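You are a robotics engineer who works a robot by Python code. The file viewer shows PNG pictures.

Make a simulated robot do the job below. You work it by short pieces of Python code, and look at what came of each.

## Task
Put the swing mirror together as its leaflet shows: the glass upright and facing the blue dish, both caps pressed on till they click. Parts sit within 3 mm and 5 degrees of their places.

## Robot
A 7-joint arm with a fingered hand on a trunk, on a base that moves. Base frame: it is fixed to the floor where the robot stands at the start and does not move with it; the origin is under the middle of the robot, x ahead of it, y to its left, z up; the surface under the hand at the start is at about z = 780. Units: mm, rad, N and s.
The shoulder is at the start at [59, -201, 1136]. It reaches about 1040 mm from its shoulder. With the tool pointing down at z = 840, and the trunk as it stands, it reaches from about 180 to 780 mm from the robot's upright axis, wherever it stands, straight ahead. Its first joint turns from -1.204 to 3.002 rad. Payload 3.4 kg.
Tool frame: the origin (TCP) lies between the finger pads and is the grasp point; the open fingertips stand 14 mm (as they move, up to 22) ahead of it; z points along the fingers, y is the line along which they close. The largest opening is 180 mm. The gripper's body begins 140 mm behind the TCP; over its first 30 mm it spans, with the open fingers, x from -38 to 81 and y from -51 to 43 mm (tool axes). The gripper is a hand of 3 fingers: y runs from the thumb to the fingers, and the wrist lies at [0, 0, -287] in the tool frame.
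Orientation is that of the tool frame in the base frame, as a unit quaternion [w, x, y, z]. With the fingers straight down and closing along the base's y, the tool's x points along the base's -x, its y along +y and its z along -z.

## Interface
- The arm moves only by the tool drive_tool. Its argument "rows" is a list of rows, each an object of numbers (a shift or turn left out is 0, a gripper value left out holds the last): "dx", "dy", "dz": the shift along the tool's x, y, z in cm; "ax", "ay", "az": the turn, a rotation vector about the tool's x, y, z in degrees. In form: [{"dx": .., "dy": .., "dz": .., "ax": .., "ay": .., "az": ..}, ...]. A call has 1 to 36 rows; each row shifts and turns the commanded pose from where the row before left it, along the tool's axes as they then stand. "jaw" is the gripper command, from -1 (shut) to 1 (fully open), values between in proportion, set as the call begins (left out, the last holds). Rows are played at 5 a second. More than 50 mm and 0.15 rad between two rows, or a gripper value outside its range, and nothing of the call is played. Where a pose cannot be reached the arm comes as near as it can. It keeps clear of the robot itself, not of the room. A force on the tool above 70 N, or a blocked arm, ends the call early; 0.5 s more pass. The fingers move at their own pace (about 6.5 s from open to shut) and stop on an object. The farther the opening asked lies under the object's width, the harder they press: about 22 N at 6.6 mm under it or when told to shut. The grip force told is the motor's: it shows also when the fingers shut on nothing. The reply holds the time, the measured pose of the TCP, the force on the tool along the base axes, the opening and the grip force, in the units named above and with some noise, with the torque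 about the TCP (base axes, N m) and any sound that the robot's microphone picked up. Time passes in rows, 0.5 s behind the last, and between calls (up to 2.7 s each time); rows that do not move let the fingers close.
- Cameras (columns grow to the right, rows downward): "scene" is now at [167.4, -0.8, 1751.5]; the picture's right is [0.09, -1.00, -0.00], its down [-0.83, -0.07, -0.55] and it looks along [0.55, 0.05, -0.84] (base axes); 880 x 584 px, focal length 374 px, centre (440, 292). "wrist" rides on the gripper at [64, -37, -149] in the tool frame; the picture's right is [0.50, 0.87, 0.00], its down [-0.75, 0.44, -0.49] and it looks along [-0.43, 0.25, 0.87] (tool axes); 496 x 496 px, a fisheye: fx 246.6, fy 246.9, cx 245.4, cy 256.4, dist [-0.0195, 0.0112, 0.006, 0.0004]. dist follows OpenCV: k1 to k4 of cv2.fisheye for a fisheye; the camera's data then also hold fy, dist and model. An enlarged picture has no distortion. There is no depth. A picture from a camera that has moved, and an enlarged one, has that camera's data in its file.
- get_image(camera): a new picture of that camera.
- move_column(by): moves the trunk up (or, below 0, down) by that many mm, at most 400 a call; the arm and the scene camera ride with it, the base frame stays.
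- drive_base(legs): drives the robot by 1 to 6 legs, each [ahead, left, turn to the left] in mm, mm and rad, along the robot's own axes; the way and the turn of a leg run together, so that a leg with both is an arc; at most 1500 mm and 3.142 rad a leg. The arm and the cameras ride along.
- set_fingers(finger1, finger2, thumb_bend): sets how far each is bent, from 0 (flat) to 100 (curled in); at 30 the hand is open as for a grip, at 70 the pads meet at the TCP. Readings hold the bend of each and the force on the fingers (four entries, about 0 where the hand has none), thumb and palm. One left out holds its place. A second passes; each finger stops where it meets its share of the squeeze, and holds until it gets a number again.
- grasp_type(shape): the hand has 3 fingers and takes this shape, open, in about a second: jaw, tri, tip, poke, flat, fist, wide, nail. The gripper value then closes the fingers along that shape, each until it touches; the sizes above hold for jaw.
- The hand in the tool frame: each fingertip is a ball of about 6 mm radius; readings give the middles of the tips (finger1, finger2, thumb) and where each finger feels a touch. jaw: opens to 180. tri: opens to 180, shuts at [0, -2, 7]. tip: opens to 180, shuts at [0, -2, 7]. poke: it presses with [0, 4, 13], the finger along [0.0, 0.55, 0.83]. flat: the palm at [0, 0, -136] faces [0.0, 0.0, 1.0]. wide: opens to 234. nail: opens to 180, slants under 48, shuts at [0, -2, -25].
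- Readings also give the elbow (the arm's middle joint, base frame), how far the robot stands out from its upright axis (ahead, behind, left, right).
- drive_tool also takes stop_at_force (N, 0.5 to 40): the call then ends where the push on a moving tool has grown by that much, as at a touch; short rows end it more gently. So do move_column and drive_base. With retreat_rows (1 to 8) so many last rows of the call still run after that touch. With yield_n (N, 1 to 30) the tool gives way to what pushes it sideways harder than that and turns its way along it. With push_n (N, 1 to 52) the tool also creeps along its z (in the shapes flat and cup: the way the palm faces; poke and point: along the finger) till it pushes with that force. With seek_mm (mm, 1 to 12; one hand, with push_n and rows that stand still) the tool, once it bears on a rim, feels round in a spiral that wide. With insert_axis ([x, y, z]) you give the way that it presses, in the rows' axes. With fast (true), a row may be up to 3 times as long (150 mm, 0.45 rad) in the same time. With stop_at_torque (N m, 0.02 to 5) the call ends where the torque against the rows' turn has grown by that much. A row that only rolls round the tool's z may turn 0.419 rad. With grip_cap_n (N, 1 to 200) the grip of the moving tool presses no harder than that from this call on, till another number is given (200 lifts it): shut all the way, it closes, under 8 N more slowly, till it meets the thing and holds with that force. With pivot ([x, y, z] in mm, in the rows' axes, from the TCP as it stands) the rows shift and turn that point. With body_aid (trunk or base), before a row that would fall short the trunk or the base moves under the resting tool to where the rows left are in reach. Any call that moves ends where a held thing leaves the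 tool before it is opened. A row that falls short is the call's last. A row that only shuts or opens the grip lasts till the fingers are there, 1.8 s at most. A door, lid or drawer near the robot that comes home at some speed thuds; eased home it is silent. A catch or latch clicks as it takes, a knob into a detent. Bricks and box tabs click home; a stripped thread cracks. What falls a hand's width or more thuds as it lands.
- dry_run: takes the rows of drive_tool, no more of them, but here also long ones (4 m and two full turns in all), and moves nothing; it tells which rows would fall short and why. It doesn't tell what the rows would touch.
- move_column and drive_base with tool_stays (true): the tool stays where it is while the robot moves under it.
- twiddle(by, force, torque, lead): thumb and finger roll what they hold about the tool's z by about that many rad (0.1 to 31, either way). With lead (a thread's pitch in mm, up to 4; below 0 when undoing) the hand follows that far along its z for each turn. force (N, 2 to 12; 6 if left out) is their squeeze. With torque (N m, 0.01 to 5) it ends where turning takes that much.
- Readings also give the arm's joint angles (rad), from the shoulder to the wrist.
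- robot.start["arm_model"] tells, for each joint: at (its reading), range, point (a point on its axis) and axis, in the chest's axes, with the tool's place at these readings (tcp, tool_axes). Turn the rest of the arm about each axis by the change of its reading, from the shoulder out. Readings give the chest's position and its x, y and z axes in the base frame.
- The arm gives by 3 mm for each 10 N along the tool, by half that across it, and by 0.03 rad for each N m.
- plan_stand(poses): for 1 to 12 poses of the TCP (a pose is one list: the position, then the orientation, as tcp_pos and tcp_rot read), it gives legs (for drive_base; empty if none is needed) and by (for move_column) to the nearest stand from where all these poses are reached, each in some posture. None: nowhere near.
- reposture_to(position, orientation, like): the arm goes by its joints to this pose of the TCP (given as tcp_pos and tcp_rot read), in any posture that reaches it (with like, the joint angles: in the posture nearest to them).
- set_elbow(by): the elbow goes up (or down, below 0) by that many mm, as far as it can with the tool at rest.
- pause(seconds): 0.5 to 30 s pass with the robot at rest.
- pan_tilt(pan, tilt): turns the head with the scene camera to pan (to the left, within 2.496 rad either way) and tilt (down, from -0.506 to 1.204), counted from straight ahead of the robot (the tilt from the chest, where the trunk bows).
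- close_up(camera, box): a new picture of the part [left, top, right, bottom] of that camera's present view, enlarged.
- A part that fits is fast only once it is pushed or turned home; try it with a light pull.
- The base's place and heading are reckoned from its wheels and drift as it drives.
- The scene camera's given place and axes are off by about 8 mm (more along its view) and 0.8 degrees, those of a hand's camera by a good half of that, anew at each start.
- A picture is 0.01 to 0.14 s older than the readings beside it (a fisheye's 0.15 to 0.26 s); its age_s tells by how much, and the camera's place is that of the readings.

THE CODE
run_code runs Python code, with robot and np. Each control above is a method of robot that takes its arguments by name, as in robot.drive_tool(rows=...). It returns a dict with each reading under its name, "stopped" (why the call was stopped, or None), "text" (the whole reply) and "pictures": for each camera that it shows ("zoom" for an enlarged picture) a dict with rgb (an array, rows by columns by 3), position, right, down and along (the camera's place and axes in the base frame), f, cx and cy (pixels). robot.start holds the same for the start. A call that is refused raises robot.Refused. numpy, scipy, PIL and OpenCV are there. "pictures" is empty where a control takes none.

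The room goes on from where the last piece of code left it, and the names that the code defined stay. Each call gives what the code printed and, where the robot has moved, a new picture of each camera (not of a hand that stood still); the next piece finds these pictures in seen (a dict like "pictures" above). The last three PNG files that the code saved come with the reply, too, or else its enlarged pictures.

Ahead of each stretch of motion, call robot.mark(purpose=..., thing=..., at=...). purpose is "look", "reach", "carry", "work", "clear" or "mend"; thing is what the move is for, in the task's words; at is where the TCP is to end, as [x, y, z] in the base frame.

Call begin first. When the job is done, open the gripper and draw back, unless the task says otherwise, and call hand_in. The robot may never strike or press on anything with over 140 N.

Request:
begin()

```text
The code runs in /workdir/runs/start0.
time_s: 0.0
tcp_pos: [402.1, -187.2, 1061.3]
tcp_rot: [0.0, 0.0, 1.0, 0.001]
wrist_force: [0.4, 0.8, -0.1]
ft_torque: [-0.01, 0.03, -0.02]
finger_gap: 180.0
gripper_force: 0.1
shape: jaw
bend: [30.0, 30.0, 30.0]
finger forces: [0.0, 0.0, 0.0, 0.1, 0.1, 0.1]
fingertips: [[84.3, 47.8, 7.1], [-83.6, 47.6, 7.4], [-0.4, -96.4, 7.0]]
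joint angles: [1.869, 0.916, -1.164, 1.998, -1.232, 2.011, 2.749]
elbow: [309.6, -487.9, 1191.8]
trunk travel left (down, up): [-244.0, 298.0]
robot x, y, heading: [-1.0, -4.4, 0.001]
stands out: [516.0, 256.0, 238.0, 574.0]
chest position: [43.8, -5.2, 1137.9]
chest axes: [[0.991, 0.0006, -0.1336], [0.0, 1.0, 0.0045], [0.1336, -0.0045, 0.991]]
head pan, tilt: [0.093, 0.988]
at 0 s; pictures: scene, wrist
```

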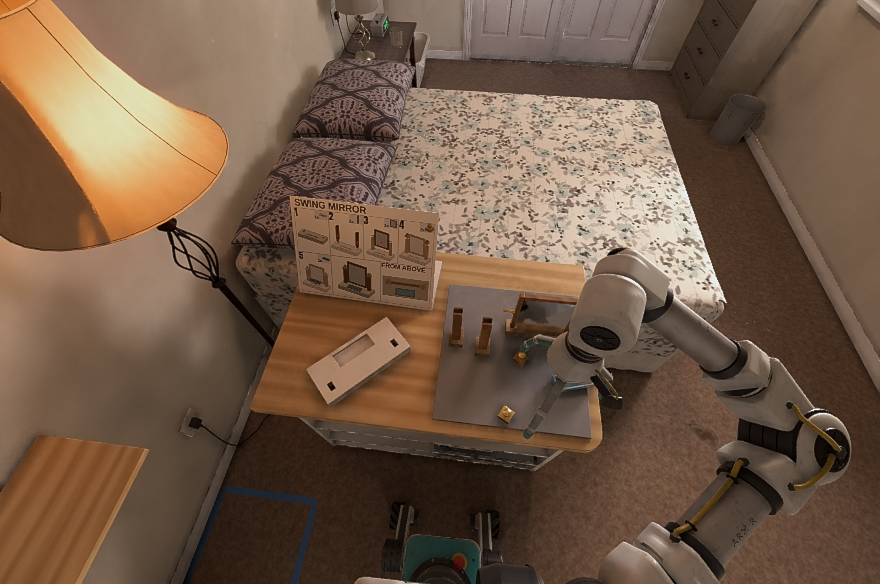

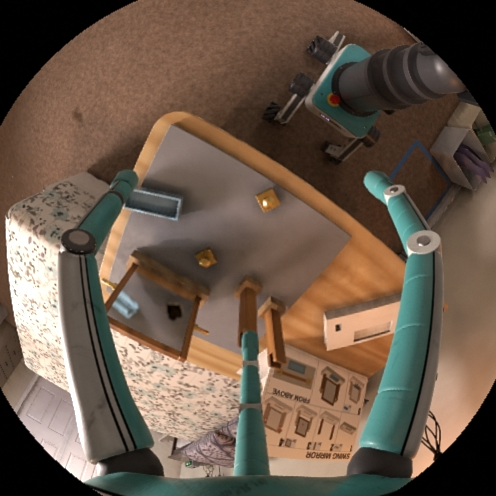

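```python
from PIL import Image
import json
def sv(r,name,key=None):
    p=r['pictures']; k=key or list(p)[0]
    Image.fromarray(np.asarray(p[k]['rgb']).astype('uint8')).save(name); return p[k]
z1=sv(robot.close_up(camera='scene',box=[280,190,450,315]),'z1.png')
z2=sv(robot.close_up(camera='scene',box=[430,275,610,445]),'z2.png')
z3=sv(robot.close_up(camera='scene',box=[295,305,425,415]),'z3.png')
print({k:(v if k!='rgb' else v.shape) for k,v in z1.items()})
print({k:v for k,v in robot.start.items() if k not in('pictures','text')})
```

```text
{'position': array([ 1.6740e+02, -8.0000e-01,  1.7515e+03]), 'right': array([ 0.0922, -0.9957, -0.0048]), 'down': array([-0.8328, -0.0744, -0.5486]), 'along': array([ 0.5459,  0.0545, -0.8361]), 'f': 1745.1, 'cx': 790.4, 'cy': 476.5, 'age_s': 0.046, 'rgb': (584, 880, 3)}
{'stopped': None, 'time_s': 0.0, 'tcp_pos': [402.1, -187.2, 1061.3], 'tcp_rot': [0.0, 0.0, 1.0, 0.001], 'wrist_force': [0.4, 0.8, -0.1], 'ft_torque': [-0.01, 0.03, -0.02], 'finger_gap': 180.0, 'gripper_force': 0.1, 'shape': 'jaw', 'bend': [30.0, 30.0, 30.0], 'finger forces': [0.0, 0.0, 0.0, 0.1, 0.1, 0.1], 'fingertips': [[84.3, 47.8, 7.1], [-83.6, 47.6, 7.4], [-0.4, -96.4, 7.0]], 'joint angles': [1.869, 0.916, -1.164, 1.998, -1.232, 2.011, 2.749], 'elbow': [309.6, -487.9, 1191.8], 'trunk travel left (down, up)': [-244.0, 298.0], 'robot x, y, heading': [-1.0, -4.4, 0.001], 'stands out': [516.0, 256.0, 238.0, 574.0], 'chest position': [43.8, -5.2, 1137.9], 'chest axes': [[0.991, 0.0006, -0.1336], [0.0, 1.0, 0.0045], [0.1336, -0.0045, 0.991]], 'head pan, tilt': [0.093, 0.988], 'arm_model': {'at': [1.86837, 0.91577, -1.16379, 1.99805, -1.2329, 2.01097, 2.74872], 'range': [[-1.15192, 2.96706], [-0.40143, 2.56563], [-2.56563, 2.56563], [0.03491, 2.51327], [-2.86234, 2.86234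], [-2.00713, 2.00713], [-3.00197, 3.00197]], 'point': [[16.1, -120.9, 0.8], [16.0, -195.9, 1.1], [83.1, -287.4, 22.4], [258.3, -482.8, 91.0], [315.4, -403.1, 156.7], [323.7, -174.9, 259.8], [331.2, -175.4, 205.3]], 'axis': [[-0.0006, -1.0, 0.0045], [0.2964, -0.0044, -0.955], [0.5813, -0.7926, 0.1841], [-0.5722, -0.2373, 0.785], [0.2857, 0.8396, 0.462], [-0.915, 0.3823, -0.1291], [0.1362, -0.0087, -0.9906]], 'slides': [False, False, False, False, False, False, False], 'tcp': [362.8, -177.4, -24.8], 'tool_axes': [[-0.9907, -0.0005, -0.1362], [0.0006, 1.0, -0.0087], [0.1362, -0.0087, -0.9906]]}}
at 0 s; pictures: z1.png, z2.png, z3.png
```

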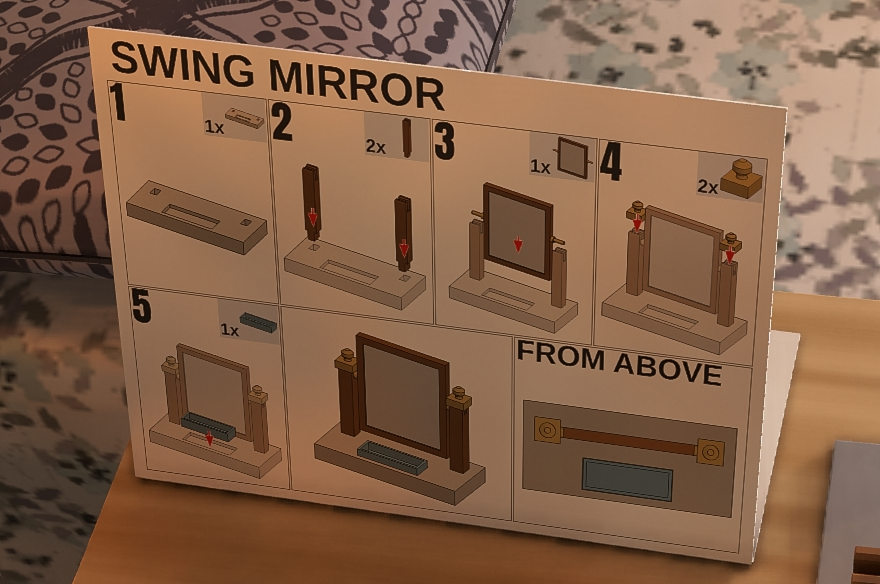

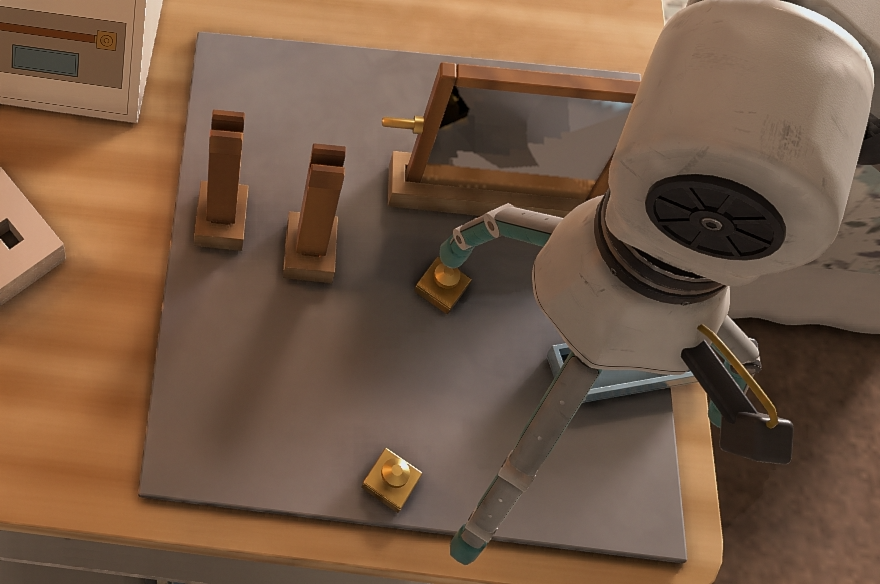

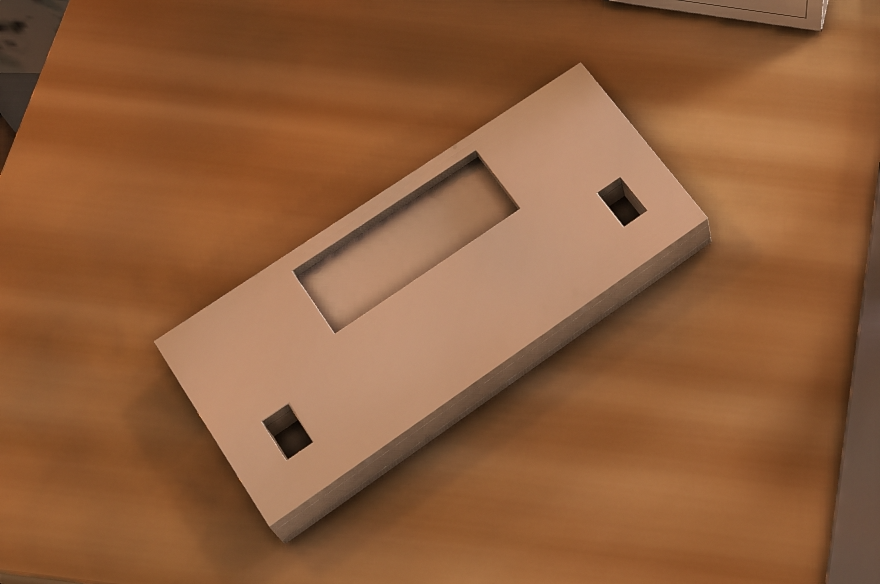

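```python
sv(robot.close_up(camera='scene',box=[325,208,405,262]),'z1.png')
sv(robot.close_up(camera='scene',box=[370,212,450,268]),'z2.png')
sv(robot.close_up(camera='scene',box=[295,248,385,304]),'z3.png')
```

```text
at 0 s; pictures: z1.png, z2.png, z3.png
```

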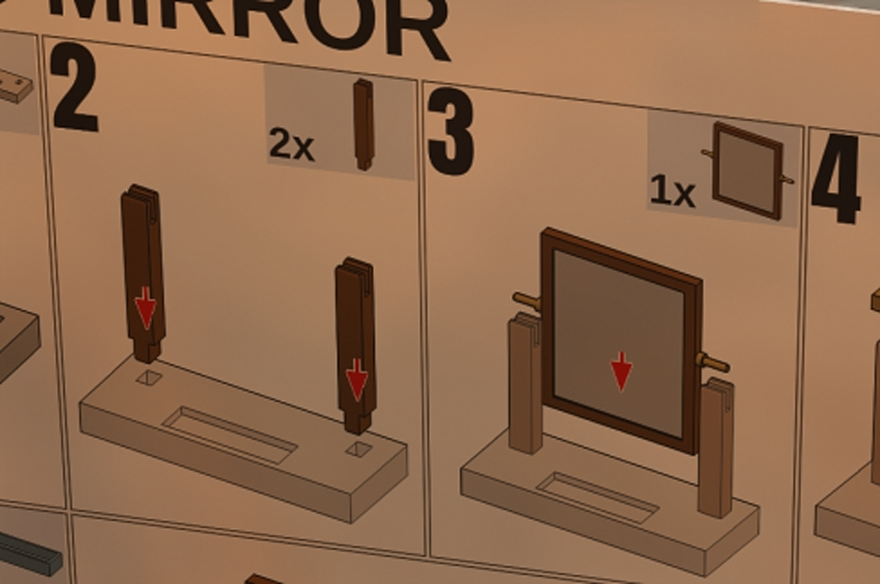

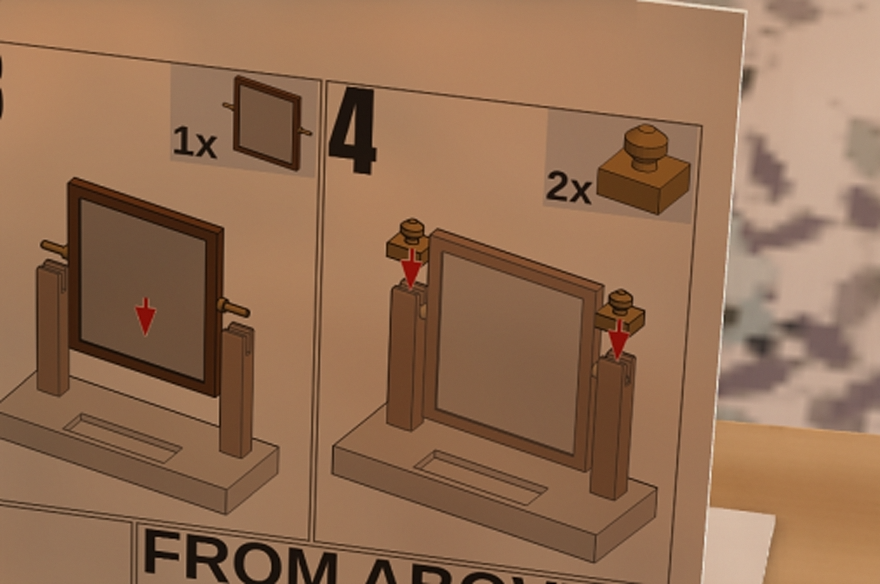

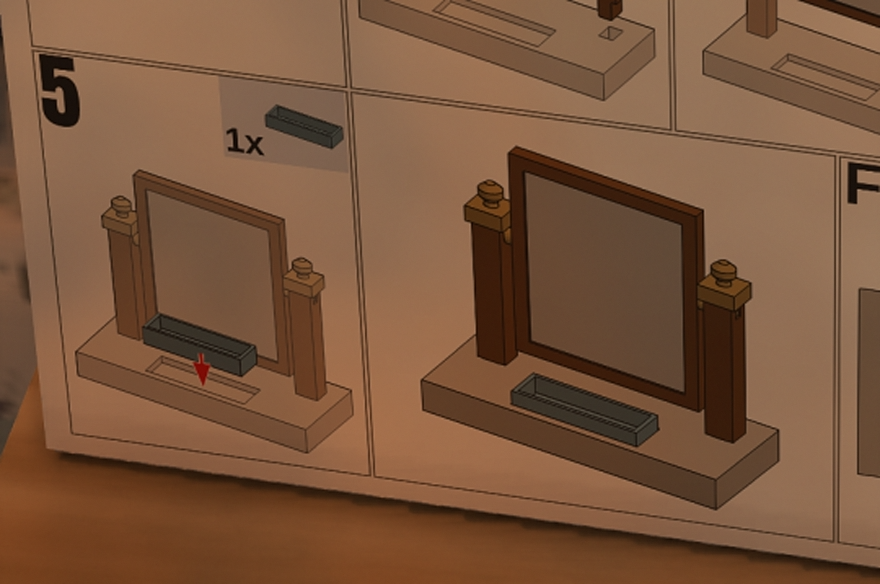

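```python
zp=sv(robot.close_up(camera='scene',box=[435,300,510,360]),'z1.png')
zm=sv(robot.close_up(camera='scene',box=[495,283,585,343]),'z2.png')
zc=sv(robot.close_up(camera='scene',box=[480,345,600,430]),'z3.png')
```

```text
at 0 s; pictures: z1.png, z2.png, z3.png
```

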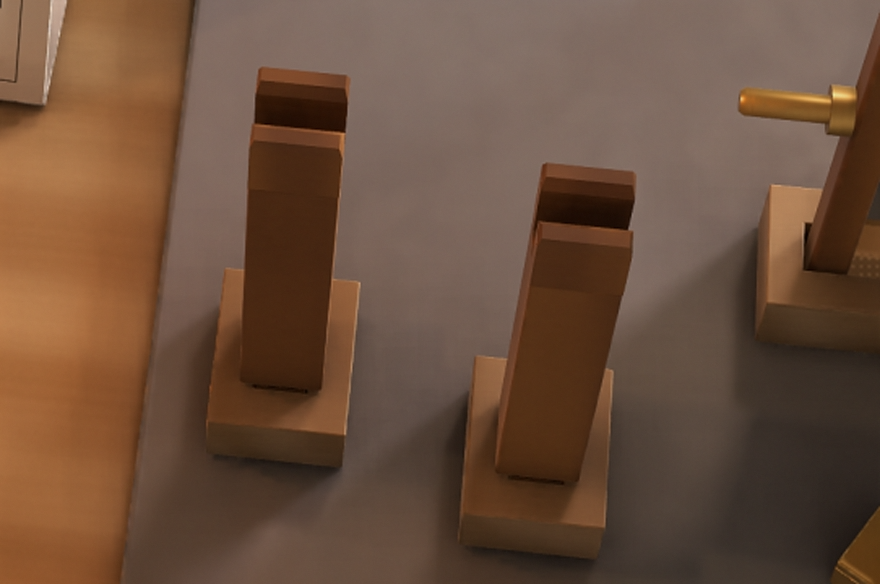

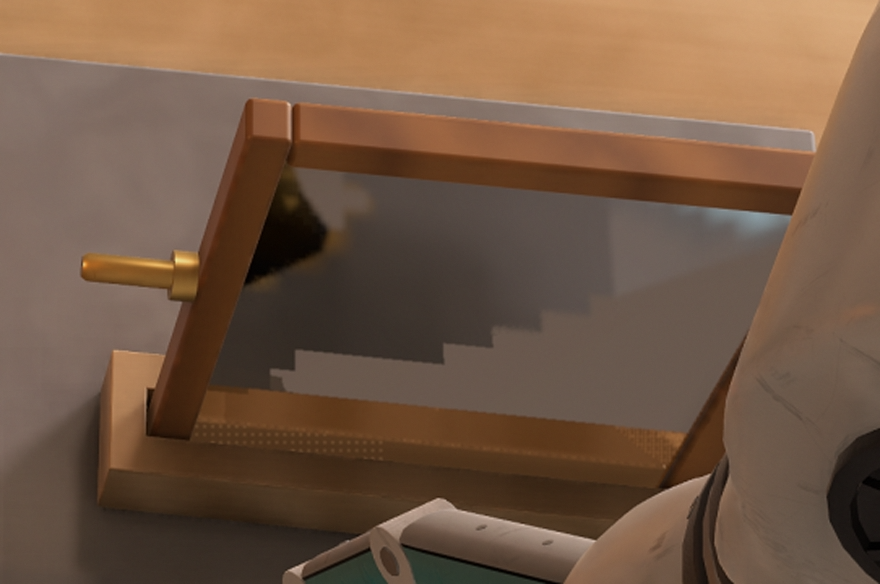

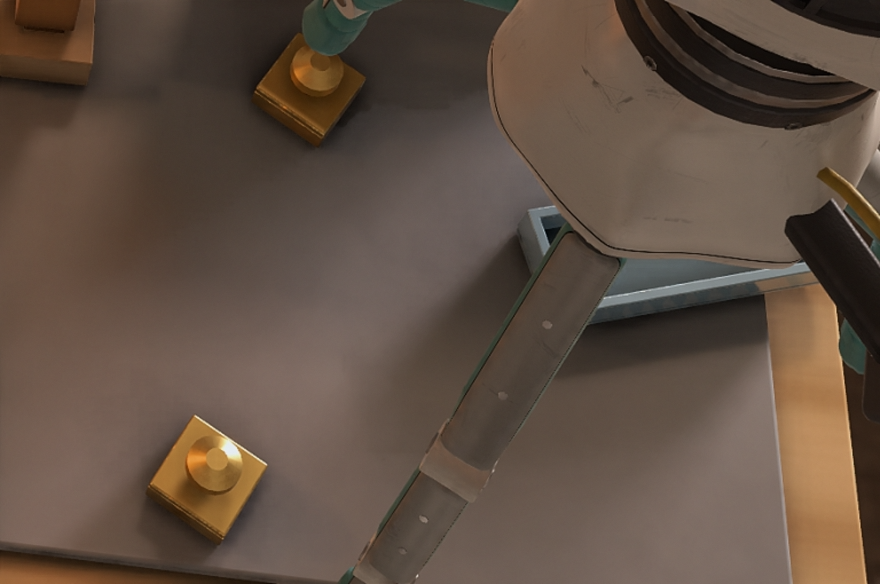

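```python
wp=sv(robot.close_up(camera='wrist',box=[205,270,315,380]),'z1.png')
wm=sv(robot.close_up(camera='wrist',box=[90,240,220,370]),'z2.png')
wc=sv(robot.close_up(camera='wrist',box=[115,140,295,300]),'z3.png')
print({k:(v if k!='rgb' else v.shape) for k,v in wp.items()})
print({k:(v if k!='rgb' else v.shape) for k,v in robot.start['pictures']['wrist'].items()})
```

```text
{'position': array([ 339.7, -224.5, 1210.5]), 'right': array([-5.005e-01,  8.658e-01, -2.000e-04]), 'down': array([0.7541, 0.4361, 0.4911]), 'along': array([ 0.4253,  0.2456, -0.8711]), 'f': 967.9, 'cx': 180.9, 'cy': -53.6, 'age_s': 0.182, 'rgb': (496, 496, 3)}
{'position': array([ 339.7, -224.5, 1210.5]), 'right': array([-5.005e-01,  8.658e-01, -2.000e-04]), 'down': array([0.7541, 0.4361, 0.4911]), 'along': array([ 0.4253,  0.2456, -0.8711]), 'f': 246.6, 'cx': 245.4, 'cy': 256.4, 'fy': 246.9, 'dist': array([-0.0195,  0.0112,  0.006 ,  0.0004]), 'model': 'fisheye', 'age_s': 0.182, 'rgb': (496, 496, 3)}
at 0 s; pictures: z1.png, z2.png, z3.png
```

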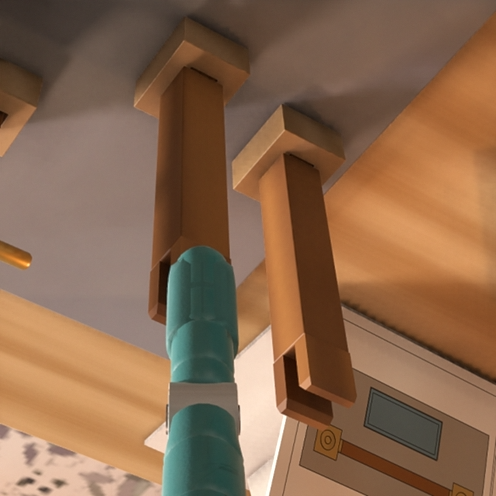

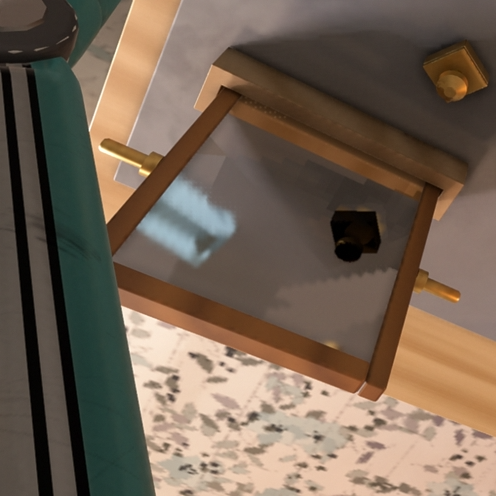

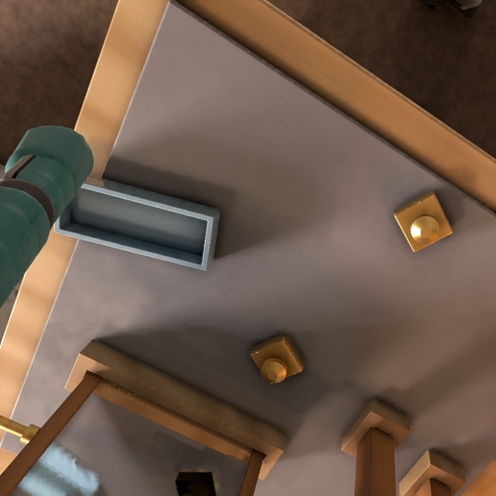

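```python
from scipy.spatial.transform import Rotation as Rot
import cv2
np.set_printoptions(precision=1,suppress=True,linewidth=160)
def ray(c,u,v):
    if c.get('model')=='fisheye':
        K=np.array([[c['f'],0,c['cx']],[0,c['fy'],c['cy']],[0,0,1.]])
        x,y=cv2.fisheye.undistortPoints(np.array([[[u,v]]],float),K,np.array(c['dist']))[0,0]
    else: x,y=(u-c['cx'])/c['f'],(v-c['cy'])/c['f']
    d=x*np.array(c['right'])+y*np.array(c['down'])+np.array(c['along'])
    return np.array(c['position'],float),d/np.linalg.norm(d)
def onz(c,u,v,z):
    o,d=ray(c,u,v); return o+d*(z-o[2])/d[2]
def tri(*obs):
    A=np.zeros((3,3));b=np.zeros(3);rs=[ray(*o) for o in obs]
    for o,d in rs:
        M=np.eye(3)-np.outer(d,d);A+=M;b+=M@o
    p=np.linalg.solve(A,b)
    return p,[round(float(np.linalg.norm(np.cross(p-o,d))),1) for o,d in rs]
def proj(c,p):
    q=np.array(p,float)-c['position'];x,y,z=q@c['right'],q@c['down'],q@c['along']
    if c.get('model')=='fisheye':
        r=np.hypot(x,y);t=np.arctan2(r,z);k=c['dist'];td=t*(1+k[0]*t**2+k[1]*t**4+k[2]*t**6+k[3]*t**8)
        return np.array([c['cx']+c['f']*td*x/r,c['cy']+c['fy']*td*y/r])
    return np.array([c['cx']+c['f']*x/z,c['cy']+c['f']*y/z])
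print('cap near top',tri((zc,216,459),(wc,425,233)))
print('cap far top',tri((zc,320,61),(wc,273,374)))
print('mat corner',tri((z2,686,558),(wc,170,2)))
print('postL top near-left',tri((zp,253,124),(wp,354,401)))
print('postL holder near-left top',tri((zp,207,422),(wp,344,157)))
print('postR holder near-left top',tri((zp,459,516),(wp,248,71)))
print('postR holder near-right top',tri((zp,605,527),(wp,184,38)))
print('pin tip',tri((zm,81,267),(wm,460,297)))
for z in (800,810):
  print(z)
  for n,uv in dict(A=(154,342),B=(581,62),C=(709,217),D=(270,526),h1a=(262,421),h1b=(290,404),h1c=(313,442),h1d=(287,460),h2a=(597,192),h2b=(621,177),h2c=(647,210),h2d=(623,226),p1=(292,270),p2=(476,150),p3=(520,209),p4=(334,333)).items(): print(n,onz(z3,*uv,z))
wb=sv(robot.close_up(camera='wrist',box=[310,215,450,355]),'z1.png')
zb1=sv(robot.close_up(camera='scene',box=[300,355,375,410]),'z2.png')
zb2=sv(robot.close_up(camera='scene',box=[350,310,425,365]),'z3.png')
```

```text
cap near top (array([ 425.5, -134.8,  846.5]), [5.7, 5.7])
cap far top (array([ 588.4, -175.2,  823.9]), [7.0, 7.0])
mat corner (array([ 375.5, -307.9,  903.1]), [1.9, 1.9])
postL top near-left (array([621.8,  15.7, 956.4]), [6.6, 6.6])
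postL holder near-left top (array([603. ,  22.6, 822.2]), [5.9, 5.9])
postR holder near-left top (array([583.2, -49.1, 817.7]), [5.7, 5.7])
postR holder near-right top (array([581.1, -88.6, 820.9]), [6.7, 6.7])
pin tip (array([ 678.8, -113.8,  894.2]), [5.4, 5.4])
800
A [508.9 396.6 800. ]
B [688.9 208.8 800. ]
C [602.7 126.  800. ]
D [422.9 314.2 800. ]
h1a [473.5 331.4 800. ]
h1b [483.3 319.8 800. ]
h1c [465.3 303.7 800. ]
h1d [455.3 314.1 800. ]
h2a [611.7 187.  800. ]
h2b [621.5 175.7 800. ]
h2c [603.8 159.1 800. ]
h2d [593.6 170.2 800. ]
p1 [553.6 336.7 800. ]
p2 [630.4 255.7 800. ]
p3 [598.3 225.7 800. ]
p4 [521.8 306.9 800. ]
810
A [505.3 392.4 810. ]
B [683.4 206.6 810. ]
C [598.1 124.7 810. ]
D [420.3 310.9 810. ]
h1a [470.3 327.9 810. ]
h1b [479.9 316.4 810. ]
h1c [462.2 300.5 810. ]
h1d [452.3 310.8 810. ]
h2a [607. 185. 810.]
h2b [616.8 173.9 810. ]
h2c [599.2 157.4 810. ]
h2d [589.1 168.4 810. ]
p1 [549.6 333.2 810. ]
p2 [625.5 253.  810. ]
p3 [593.8 223.3 810. ]
p4 [518.1 303.6 810. ]
at 0 s; pictures: z1.png, z2.png, z3.png
```

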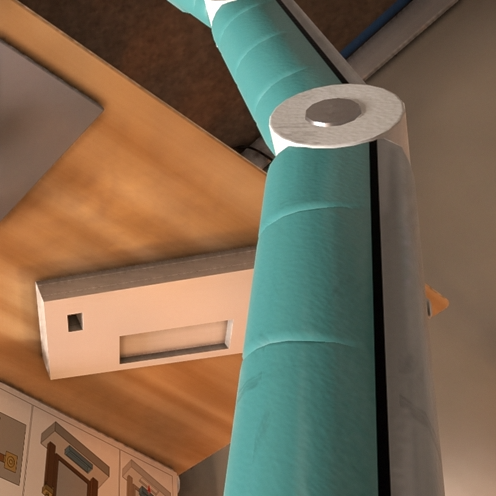

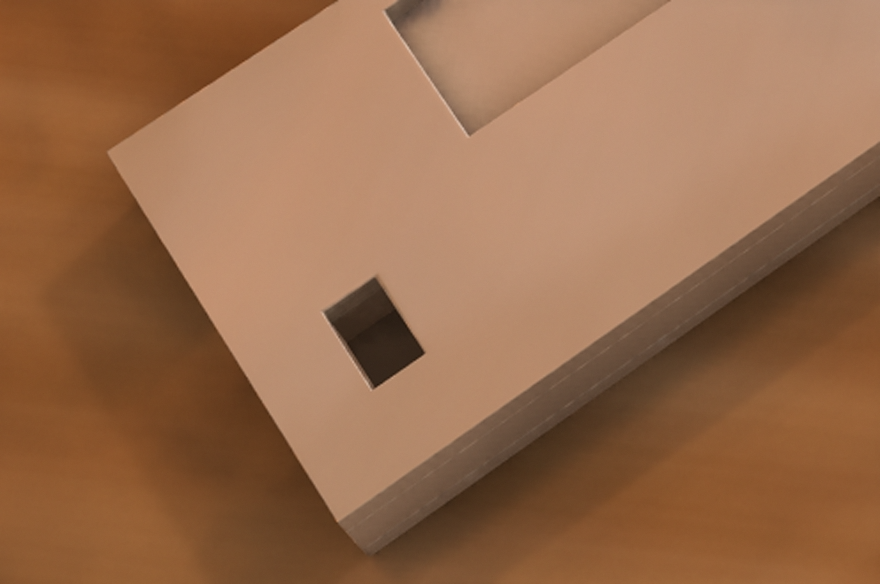

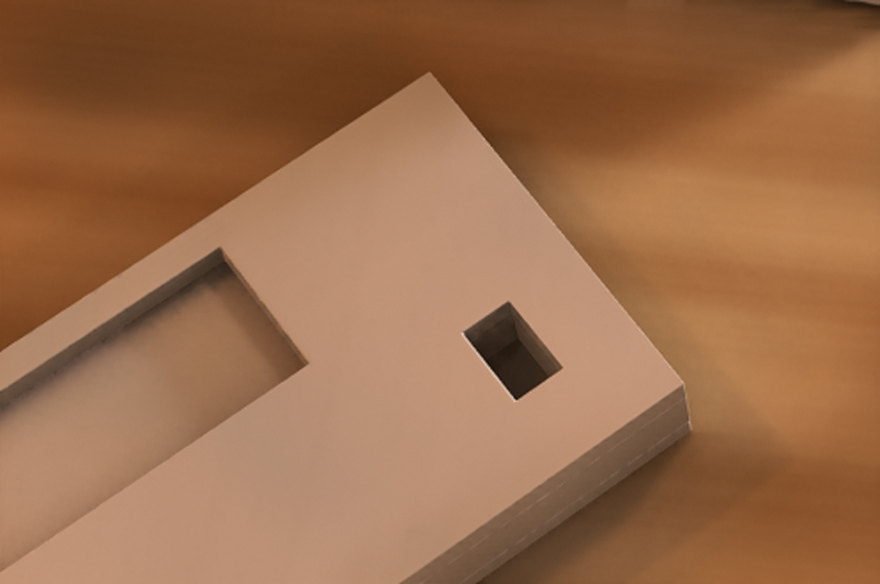

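```python
IM={}
def cu(cam,box,name):
    p=robot.close_up(camera=cam,box=[float(b) for b in box])['pictures']; p=p[list(p)[0]]; p['cam']=cam; IM[name]=p; return p
for n,v in dict(z2=z2,z3=z3,zp=zp,zm=zm,zc=zc,zb1=zb1,zb2=zb2).items(): v['cam']='scene'; IM[n]=v
for n,v in dict(wp=wp,wm=wm,wc=wc,wb=wb).items(): v['cam']='wrist'; IM[n]=v
def show(names,fn):
    if isinstance(names,str): names=[names]
    Image.fromarray(np.hstack([np.asarray(IM[n]['rgb']).astype('uint8') for n in names])).save(fn)
cu('wrist',[247,180,287,220],'w0c1'); cu('wrist',[186,238,226,278],'w0c2')
cu('wrist',[120,172,190,242],'w0d'); cu('wrist',[318,285,403,370],'w0b')
cu('wrist',[230,272,292,334],'w0h'); cu('wrist',[258,335,298,375],'w0t')
show(['w0c1','w0c2'],'z1.png');show(['w0d','w0b'],'z2.png');show(['w0h','w0t'],'z3.png')
```

```text
at 0 s; pictures: z1.png, z2.png, z3.png
```

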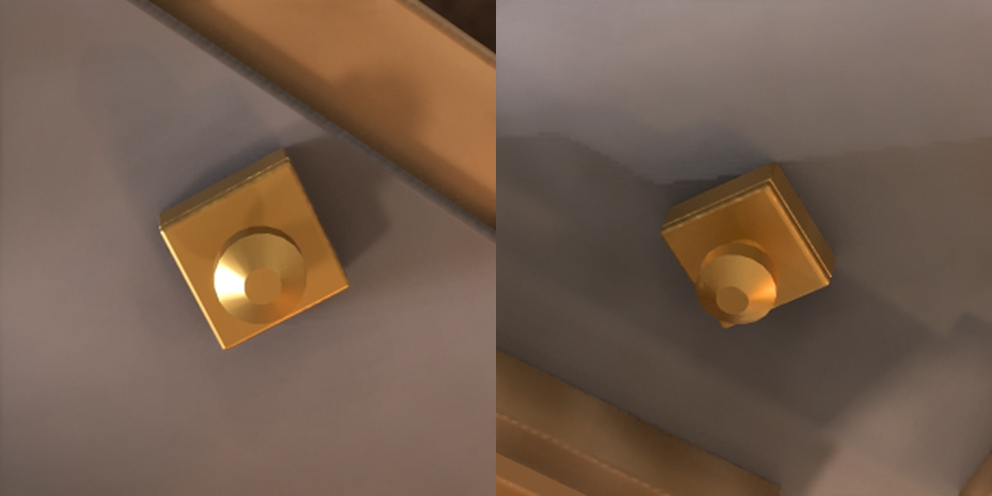

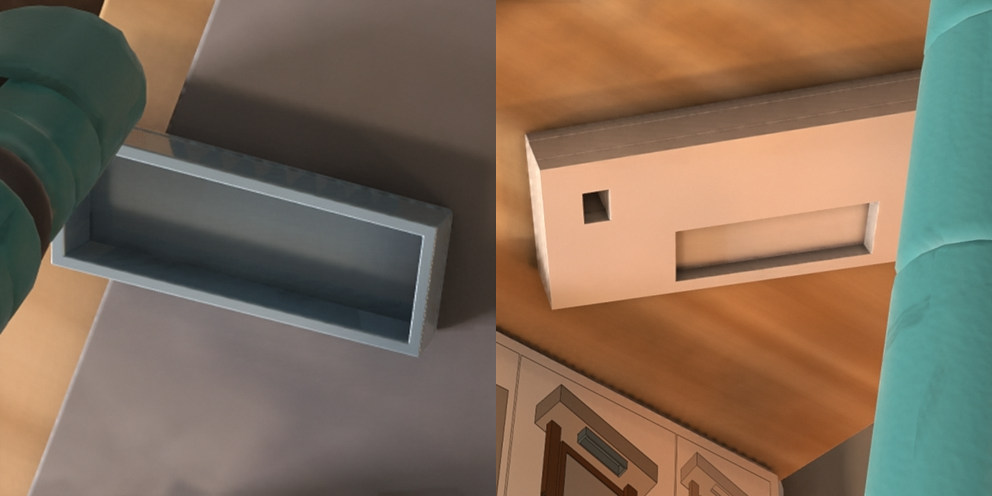

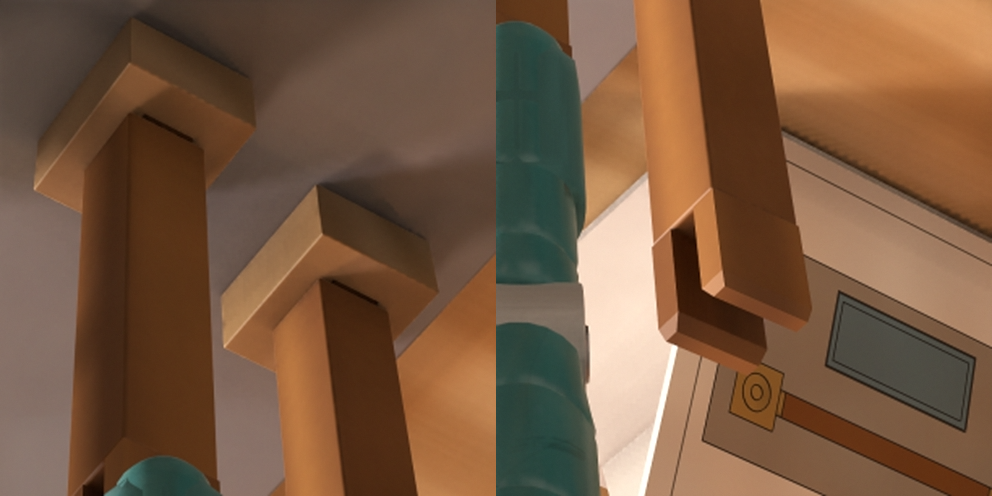

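```python
cu('scene',[485,398,530,428],'s0c1'); cu('scene',[498,342,543,372],'s0c2'); cu('scene',[375,268,435,308],'s0l')
show('s0c1','z1.png');show('s0c2','z2.png');show('s0l','z3.png')
```

```text
at 0 s; pictures: z1.png, z2.png, z3.png
```

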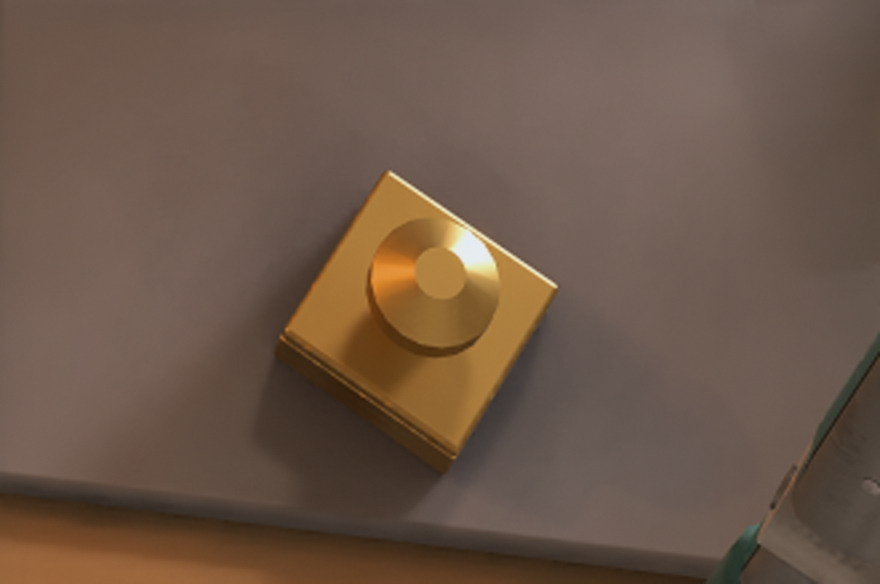

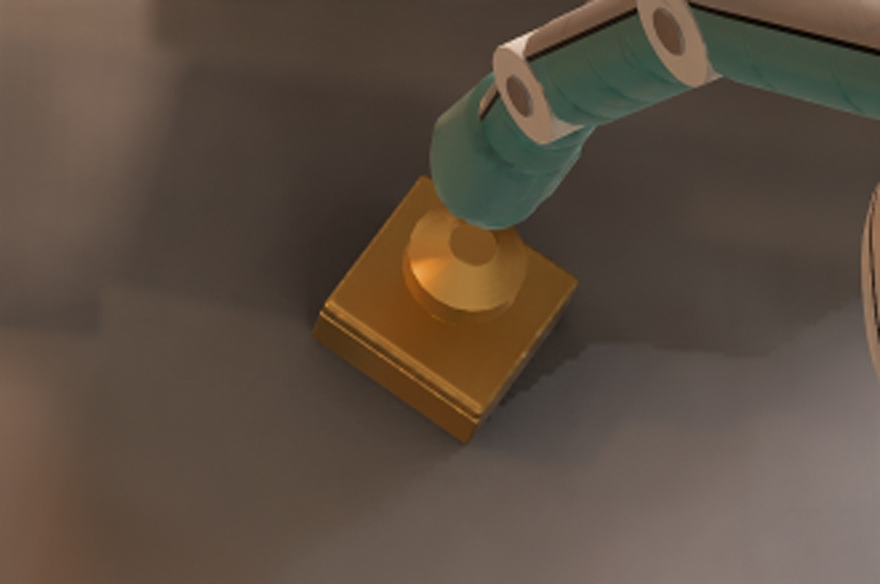

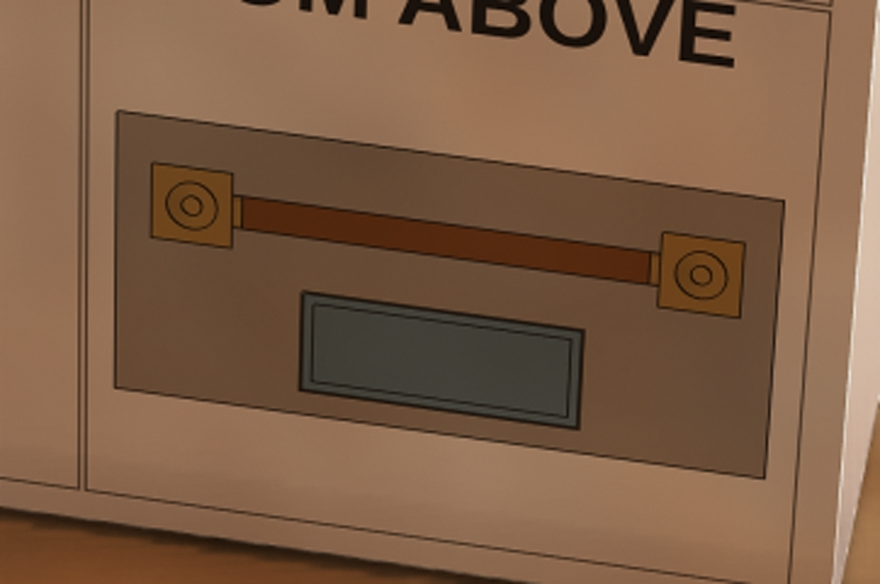

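```python
from scipy.optimize import least_squares
P0=dict(zt=(778,3),zmat=(781,3),
 bx=(556,50),by=(261,50),bth=(-46.2,10),bL=(260,20),bW=(120,20),zb=(806,20),hd=(100,10),hv=(-24,10),ha=(15,5),hb=(25,5),pv=(29,10),pa=(111,10),pb=(44,10),zpk=(798,20),
 pLx=(630,50),pLy=(0,50),pLth=(0,10),pRx=(610,50),pRy=(-70,50),pRth=(0,10),pw=(24,5),pd=(24,5),zh=(800,20),zs=(915,30),ztop=(935,30),hw=(40,10),hl=(50,10),
 c1x=(430,50),c1y=(-135,50),c1th=(-28,20),c2x=(595,50),c2y=(-175,50),c2th=(-30,20),cs=(32,5),cs2=(32,5),zc=(796,10),zk=(815,20),
 mx=(690,50),my=(-225,50),mth=(0,10),mW=(160,20),mT=(14,5),zm=(935,30),zpin=(880,30),mP=(115,20),
 dx=(510,50),dy=(-340,50),dth=(-75,20),dL=(108,10),dW=(41,10),zd=(800,10))
for c,(st,sr) in dict(scene=(6,.6),wrist=(3.5,.35)).items():
    for i in range(3): P0[f'{c}t{i}']=(0,st*(1.5 if i==2 else 1)); P0[f'{c}r{i}']=(0,sr)
def R2(th): t=np.radians(th); return np.array([[np.cos(t),-np.sin(t)],[np.sin(t),np.cos(t)]])
def loc(P,o,a,b,z): return np.r_[np.array([P[o+'x'],P[o+'y']])+R2(P[o+'th'])@[a,b],z]
def pt(P,k):
    t=k[0]
    if t=='base': return loc(P,'b',k[1]*P['bL']/2,k[2]*P['bW']/2,P[k[3]])
    if t=='hole': return loc(P,'b',k[1]*P['hd']+k[2]*P['ha']/2,P['hv']+k[3]*P['hb']/2,P['zb'])
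    if t=='pock': return loc(P,'b',k[1]*P['pa']/2,P['pv']+k[2]*P['pb']/2,P[k[3]])
    if t=='post': return loc(P,k[1],k[2]*P['pd']/2,k[3]*P['pw']/2,P[k[4]])
    if t=='hold': return loc(P,k[1],k[2]*P['hl']/2,k[3]*P['hw']/2,P[k[4]])
    if t=='cap': return loc(P,k[1],k[2]*P['cs']/2,k[3]*P['cs2']/2,P[k[4]])
    if t=='mir': return loc(P,'m',k[1]*P['mT']/2,k[2]*P['mW']/2,P[k[3]])
    if t=='pin': return loc(P,'m',0,k[1]*P['mP'],P['zpin'])
    if t=='dish': return loc(P,'d',k[1]*P['dL']/2,k[2]*P['dW']/2,P[k[3]])
    if t=='free': return np.array([P[k[1]+'x'],P[k[1]+'y'],P[k[2]]])
def cor(c,P):
    n=c['cam'];A=np.array([c['right'],c['down'],c['along']]).T
    A2=A@Rot.from_rotvec(np.radians([P[f'{n}r{i}'] for i in range(3)])).as_matrix()
    d=dict(c);d['position']=c['position']+A@[P[f'{n}t{i}'] for i in range(3)];d['right'],d['down'],d['along']=A2.T;return d
OB=[]
def ob(im,k,u,v,s=1.5): OB.append((im,k,u,v,s))
def solve(verbose=True):
    global P,SD
    ks=list(P0);x0=np.array([P0[k][0] for k in ks],float);s0=np.array([P0[k][1] for k in ks],float)
    def f(x):
        Q=dict(zip(ks,x));C={n:cor(IM[n],Q) for n in set(o[0] for o in OB)}
        return np.r_[np.concatenate([(proj(C[im],pt(Q,k))-[u,v])/s for im,k,u,v,s in OB]),(x-x0)/s0]
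    xs=np.array([globals().get('P',{}).get(k,P0[k][0]) for k in ks],float)
    r=least_squares(f,xs,loss='soft_l1',f_scale=2,x_scale=s0);P=dict(zip(ks,r.x));SD=dict(zip(ks,np.sqrt(np.diag(np.linalg.inv(r.jac.T@r.jac)))))
    e=f(r.x)[:2*len(OB)].reshape(-1,2)
    print('rms',np.sqrt((e**2).mean()))
    for o,ee in zip(OB,e):
        if np.hypot(*ee)>2.5: print('  big',o,ee*o[4])
    if verbose: print('  '.join(f'{k}={P[k]:.2f}({SD[k]:.1f})' for k in ks))
for k,uv in {('base',-1,1,'zb'):(154,342),('base',1,1,'zb'):(581,62),('base',1,-1,'zb'):(709,217),('base',-1,-1,'zb'):(270,526),('pock',-1,1,'zb'):(292,270),('pock',1,1,'zb'):(476,150),('pock',1,-1,'zb'):(520,209),('pock',-1,-1,'zb'):(334,333)}.items(): ob('z3',k,*uv)
for k,uv in {('base',-1,1,'zb'):(108,152),('base',-1,-1,'zb'):(339,522),('base',-1,-1,'zt'):(371,555),('hole',-1,-1,1):(322,312),('hole',-1,1,1):(377,276),('hole',-1,1,-1):(426,353),('hole',-1,-1,-1):(372,390),('pock',-1,-1,'zb'):(468,136),('pock',-1,1,'zb'):(385,11)}.items(): ob('zb1',k,*uv)
for k,uv in {('base',1,1,'zb'):(430,71),('base',1,-1,'zb'):(685,382),('base',1,-1,'zt'):(692,430),('hole',1,-1,1):(462,333),('hole',1,1,1):(510,301),('hole',1,1,-1):(563,368),('hole',1,-1,-1):(515,401),('pock',1,-1,'zb'):(309,364),('pock',1,1,'zb'):(220,247)}.items(): ob('zb2',k,*uv)
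for k,uv in {('base',1,1,'zb'):(552,309),('base',1,-1,'zb'):(540,170),('base',1,-1,'zt'):(526,133),('hole',1,-1,1):(611,221),('hole',1,1,1):(584,224),('hole',1,1,-1):(582,193),('hole',1,-1,-1):(610,189),('pock',1,-1,'zb'):(675,231),('pock',1,1,'zb'):(676,282),('pock',-1,-1,'zb'):(879,201),('pock',-1,1,'zb'):(872,254)}.items(): ob('w0b',k,uv[0]-496,uv[1])
for k,uv in {('hold','pL',-1,1,'zh'):(207,422),('hold','pL',-1,-1,'zh'):(346,434),('hold','pL',1,-1,'zh'):(361,282),('hold','pL',1,1,'zh'):(224,268),('hold','pL',-1,-1,'zmat'):(341,466),('hold','pR',-1,1,'zh'):(462,516),('hold','pR',-1,-1,'zh'):(605,528),('hold','pR',1,-1,'zh'):(614,370),('hold','pR',1,1,'zh'):(475,355),('hold','pR',-1,-1,'zmat'):(597,559),
 ('post','pL',-1,1,'zh'):(241,383),('post','pL',-1,-1,'zh'):(323,390),('post','pL',-1,1,'zs'):(247,190),('post','pL',-1,-1,'zs'):(340,198),('post','pL',-1,1,'ztop'):(249,141),('post','pL',-1,-1,'ztop'):(344,149),
 ('post','pR',-1,1,'zh'):(496,474),('post','pR',-1,-1,'zh'):(580,482),('post','pR',-1,1,'zs'):(529,287),('post','pR',-1,-1,'zs'):(623,295),('post','pR',-1,1,'ztop'):(537,238),('post','pR',-1,-1,'ztop'):(633,247)}.items(): ob('zp',k,*uv,2)
for k,uv in {('hold','pR',-1,-1,'zh'):(131,62),('hold','pR',-1,-1,'zmat'):(134,17),('hold','pR',-1,1,'zh'):(256,126),('hold','pR',1,-1,'zh'):(34,188),('hold','pL',-1,-1,'zh'):(323,233),('hold','pL',-1,-1,'zmat'):(318,184),('hold','pL',-1,1,'zh'):(438,291),('hold','pL',1,-1,'zh'):(223,347),('post','pR',-1,-1,'zh'):(130,112),('post','pR',-1,1,'zh'):(204,150),('post','pL',-1,-1,'zh'):(319,278),('post','pL',-1,1,'zh'):(388,312)}.items(): ob('w0h',k,*uv,2)
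for k,uv in {('post','pL',-1,-1,'zs'):(711,187),('post','pL',-1,1,'zs'):(798,225),('post','pL',1,-1,'zs'):(652,246),('post','pL',-1,-1,'ztop'):(724,286),('post','pL',-1,1,'ztop'):(812,320),('post','pL',1,-1,'ztop'):(659,331)}.items(): ob('w0t',k,uv[0]-496,uv[1],3)
for k,uv in {(1,1,'zc'):(389,170),(1,-1,'zc'):(559,287),(-1,-1,'zc'):(456,457),(-1,1,'zc'):(283,333),(0,0,'zk'):(441,273),(-1,-1,'zmat'):(444,474)}.items(): ob('s0c1',('cap','c1')+k,*uv,3)
for k,uv in {(1,1,'zc'):(424,176),(1,-1,'zc'):(579,283),(-1,-1,'zc'):(480,416),(-1,1,'zc'):(324,305),(0,0,'zk'):(473,245),(-1,-1,'zmat'):(467,445)}.items(): ob('s0c2',('cap','c2')+k,*uv,3)
for k,uv in {(1,1,'zc'):(350,287),(1,-1,'zc'):(224,350),(-1,-1,'zc'):(160,230),(-1,1,'zc'):(288,160),(0,0,'zk'):(263,286)}.items(): ob('w0c1',('cap','c1')+k,*uv,3)
for k,uv in {(1,1,'zc'):(830,283),(1,-1,'zc'):(724,329),(-1,-1,'zc'):(661,232),(-1,1,'zc'):(768,183),(0,0,'zk'):(733,300),(-1,1,'zmat'):(775,162)}.items(): ob('w0c2',('cap','c2')+k,uv[0]-496,uv[1],3)
for k,uv in {('mir',1,1,'zm'):(247,98),('mir',-1,1,'zm'):(246,137),('pin',1):(81,267)}.items(): ob('zm',k,*uv,3)
for k,uv in {('pin',1):(460,297),('pin',-1):(101,145),('mir',1,1,'zm'):(378,402),('mir',-1,1,'zm'):(387,391)}.items(): ob('wm',k,*uv,2)
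for k,uv in {('dish',-1,1,'zd'):(419,357),('dish',-1,-1,'zd'):(437,227),('dish',1,1,'zd'):(51,263),('dish',-1,-1,'zmat'):(452,209)}.items(): ob('w0d',k,*uv,2)
solve()
```

```text
rms 8.166544302258183
  big ('w0t', ('post', 'pL', 1, -1, 'ztop'), 163, 331, 3) [2.4 9.5]
  big ('s0c1', ('cap', 'c1', 1, 1, 'zc'), 389, 170, 3) [-2.3 12.2]
  big ('s0c1', ('cap', 'c1', 1, -1, 'zc'), 559, 287, 3) [-10.4   0.7]
  big ('s0c1', ('cap', 'c1', -1, -1, 'zc'), 456, 457, 3) [  2.3 -12.9]
  big ('s0c1', ('cap', 'c1', -1, 1, 'zc'), 283, 333, 3) [12.1  2.6]
  big ('s0c2', ('cap', 'c2', 1, 1, 'zc'), 424, 176, 3) [0.3 9.3]
  big ('s0c2', ('cap', 'c2', 1, -1, 'zc'), 579, 283, 3) [-7.9 -2.4]
  big ('s0c2', ('cap', 'c2', -1, -1, 'zc'), 480, 416, 3) [ 3.6 -8. ]
  big ('s0c2', ('cap', 'c2', -1, 1, 'zc'), 324, 305, 3) [11.9  5.3]
  big ('w0c1', ('cap', 'c1', 1, 1, 'zc'), 350, 287, 3) [-120.8   59.9]
  big ('w0c1', ('cap', 'c1', 1, -1, 'zc'), 224, 350, 3) [ -57.1 -112.5]
  big ('w0c1', ('cap', 'c1', -1, -1, 'zc'), 160, 230, 3) [123.8 -59.3]
  big ('w0c1', ('cap', 'c1', -1, 1, 'zc'), 288, 160, 3) [ 55.8 123.9]
  big ('w0c2', ('cap', 'c2', 1, 1, 'zc'), 334, 283, 3) [-99.6  42. ]
  big ('w0c2', ('cap', 'c2', 1, -1, 'zc'), 228, 329, 3) [-55.4 -91.4]
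  big ('w0c2', ('cap', 'c2', -1, -1, 'zc'), 165, 232, 3) [105.7 -41. ]
  big ('w0c2', ('cap', 'c2', -1, 1, 'zc'), 272, 183, 3) [58.7 97.8]
  big ('w0c2', ('cap', 'c2', -1, 1, 'zmat'), 279, 162, 3) [58.6 89.1]
zt=776.27(2.2)  zmat=782.64(2.1)  bx=543.05(4.6)  by=263.77(4.8)  bth=-46.61(0.3)  bL=258.93(2.1)  bW=119.05(1.1)  zb=805.73(2.2)  hd=99.70(0.8)  hv=-23.81(0.3)  ha=15.16(0.3)  hb=24.85(0.4)  pv=28.10(0.4)  pa=111.40(1.0)  pb=43.49(0.5)  zpk=798.00(20.0)  pLx=631.09(4.2)  pLy=3.49(4.0)  pLth=-1.59(0.5)  pRx=608.78(4.1)  pRy=-70.75(3.8)  pRth=-1.76(0.5)  pw=23.96(0.3)  pd=22.83(0.5)  zh=804.84(2.1)  zs=920.72(2.1)  ztop=945.64(2.1)  hw=39.64(0.4)  hl=49.62(0.5)  c1x=427.38(3.7)  c1y=-136.04(3.4)  c1th=-29.58(0.8)  c2x=585.37(4.0)  c2y=-177.83(3.7)  c2th=-32.46(0.9)  cs=29.15(0.7)  cs2=29.16(0.6)  zc=798.12(2.5)  zk=818.91(2.4)  mx=674.30(4.4)  my=-228.02(4.1)  mth=-1.18(0.6)  mW=160.89(2.1)  mT=11.73(1.1)  zm=969.78(2.5)  zpin=887.52(2.7)  mP=111.72(1.1)  dx=531.71(3.9)  dy=-317.79(4.0)  dth=-75.32(0.6)  dL=110.71(1.4)  dW=42.17(1.1)  zd=801.80(2.9)  scenet0=-0.99(3.8)  scener0=-0.32(0.2)  scenet1=2.68(4.0)  scener1=-0.11(0.2)  scenet2=-8.13(7.7)  scener2=0.22(0.3)  wristt0=-1.02(3.1)  wristr0=0.42(0.2)  wristt1=0.09(3.0)  wristr1=-0.73(0.2)  wristt2=5.39(4.0)  wristr2=-0.30(0.3)
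at 0 s; pictures: none, as the robot has not moved
```

```python
mp={(1,1):(-1,1),(1,-1):(1,1),(-1,-1):(1,-1),(-1,1):(-1,-1)}
OB=[(im,(k[:2]+mp[k[2:4]]+k[4:]) if im in('w0c1','w0c2') and k[2]!=0 else k,u,v,s) for im,k,u,v,s in OB]
solve()
def RY(psi): return Rot.from_euler('z',psi,degrees=True)*Rot.from_quat([0,1,0,0])
def q2R(q): return Rot.from_quat([q[1],q[2],q[3],q[0]])
def R2q(R): x,y,z,w=R.as_quat(); return [w,x,y,z]
CMD=[np.array(robot.start['tcp_pos']),q2R(robot.start['tcp_rot'])]
def mkrows(poses,start=None):
    p,R=start or CMD; rows=[]
    for p2,R2_ in poses:
        d=R.inv().apply(np.array(p2,float)-p)/10; a=np.degrees((R.inv()*R2_).as_rotvec())
        rows.append(dict(dx=float(d[0]),dy=float(d[1]),dz=float(d[2]),ax=float(a[0]),ay=float(a[1]),az=float(a[2]))); p,R=np.array(p2,float),R2_
    return rows
H1=pt(P,('hole',-1,0,0));H2=pt(P,('hole',1,0,0));print(H1,H2)
for psi in (0,90,180):
    poses=[([550,-50,1030],RY(psi/2)),([631,3,1000],RY(psi)),([631,3,910],RY(psi)),([631,3,970],RY(psi)),([*H1[:2],970],RY(psi+45)),([*H1[:2],910],RY(psi+45)),([*H1[:2],1000],RY(psi+45))]
    r=robot.dry_run(rows=mkrows(poses)); print(psi,r['text'])
```

```text
rms 0.4778866441381643
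  big ('w0t', ('post', 'pL', 1, -1, 'ztop'), 163, 331, 3) [2.9 9.2]
zt=776.30(2.2)  zmat=783.50(2.2)  bx=545.10(4.6)  by=265.77(4.9)  bth=-46.63(0.3)  bL=259.47(2.2)  bW=119.42(1.1)  zb=805.72(2.2)  hd=99.92(0.9)  hv=-23.89(0.3)  ha=15.19(0.3)  hb=24.93(0.4)  pv=28.18(0.4)  pa=111.64(1.0)  pb=43.64(0.5)  zpk=798.00(20.0)  pLx=633.04(4.2)  pLy=4.79(4.0)  pLth=-1.65(0.5)  pRx=610.55(4.0)  pRy=-69.56(3.8)  pRth=-1.82(0.5)  pw=24.03(0.3)  pd=22.74(0.5)  zh=804.85(2.1)  zs=920.23(2.1)  ztop=945.09(2.2)  hw=39.71(0.5)  hl=49.87(0.6)  c1x=429.42(3.7)  c1y=-134.93(3.4)  c1th=-31.39(0.6)  c2x=588.27(3.9)  c2y=-176.94(3.8)  c2th=-34.36(0.6)  cs=31.73(0.4)  cs2=31.65(0.4)  zc=795.66(2.3)  zk=816.65(2.3)  mx=676.17(4.4)  my=-226.82(4.1)  mth=-1.37(0.6)  mW=160.13(2.1)  mT=11.79(1.1)  zm=969.04(2.6)  zpin=886.90(2.7)  mP=111.53(1.2)  dx=533.06(3.9)  dy=-315.92(4.0)  dth=-75.33(0.6)  dL=110.02(1.4)  dW=41.99(1.1)  zd=802.43(3.0)  scenet0=-3.00(3.8)  scener0=-0.15(0.2)  scenet1=3.68(4.0)  scener1=-0.07(0.2)  scenet2=-9.68(8.2)  scener2=0.27(0.3)  wristt0=-1.81(3.2)  wristr0=0.15(0.2)  wristt1=-0.27(3.0)  wristr1=-0.63(0.2)  wristt2=7.45(4.2)  wristr2=-0.31(0.3)
[459.1 322.  805.7] [596.4 176.7 805.7]
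0 every row is in reach
fingertips at the last pose, as now bent (base frame): [[366.0, 298.0, 993.0], [483.0, 416.0, 993.0], [526.0, 255.0, 993.0]]
90 every row is in reach
fingertips at the last pose, as now bent (base frame): [[483.0, 231.0, 993.0], [366.0, 348.0, 993.0], [526.0, 391.0, 993.0]]
180 every row is in reach
fingertips at the last pose, as now bent (base frame): [[551.0, 348.0, 993.0], [434.0, 231.0, 993.0], [390.0, 391.0, 993.0]]
at 0 s; pictures: scene, wrist
```

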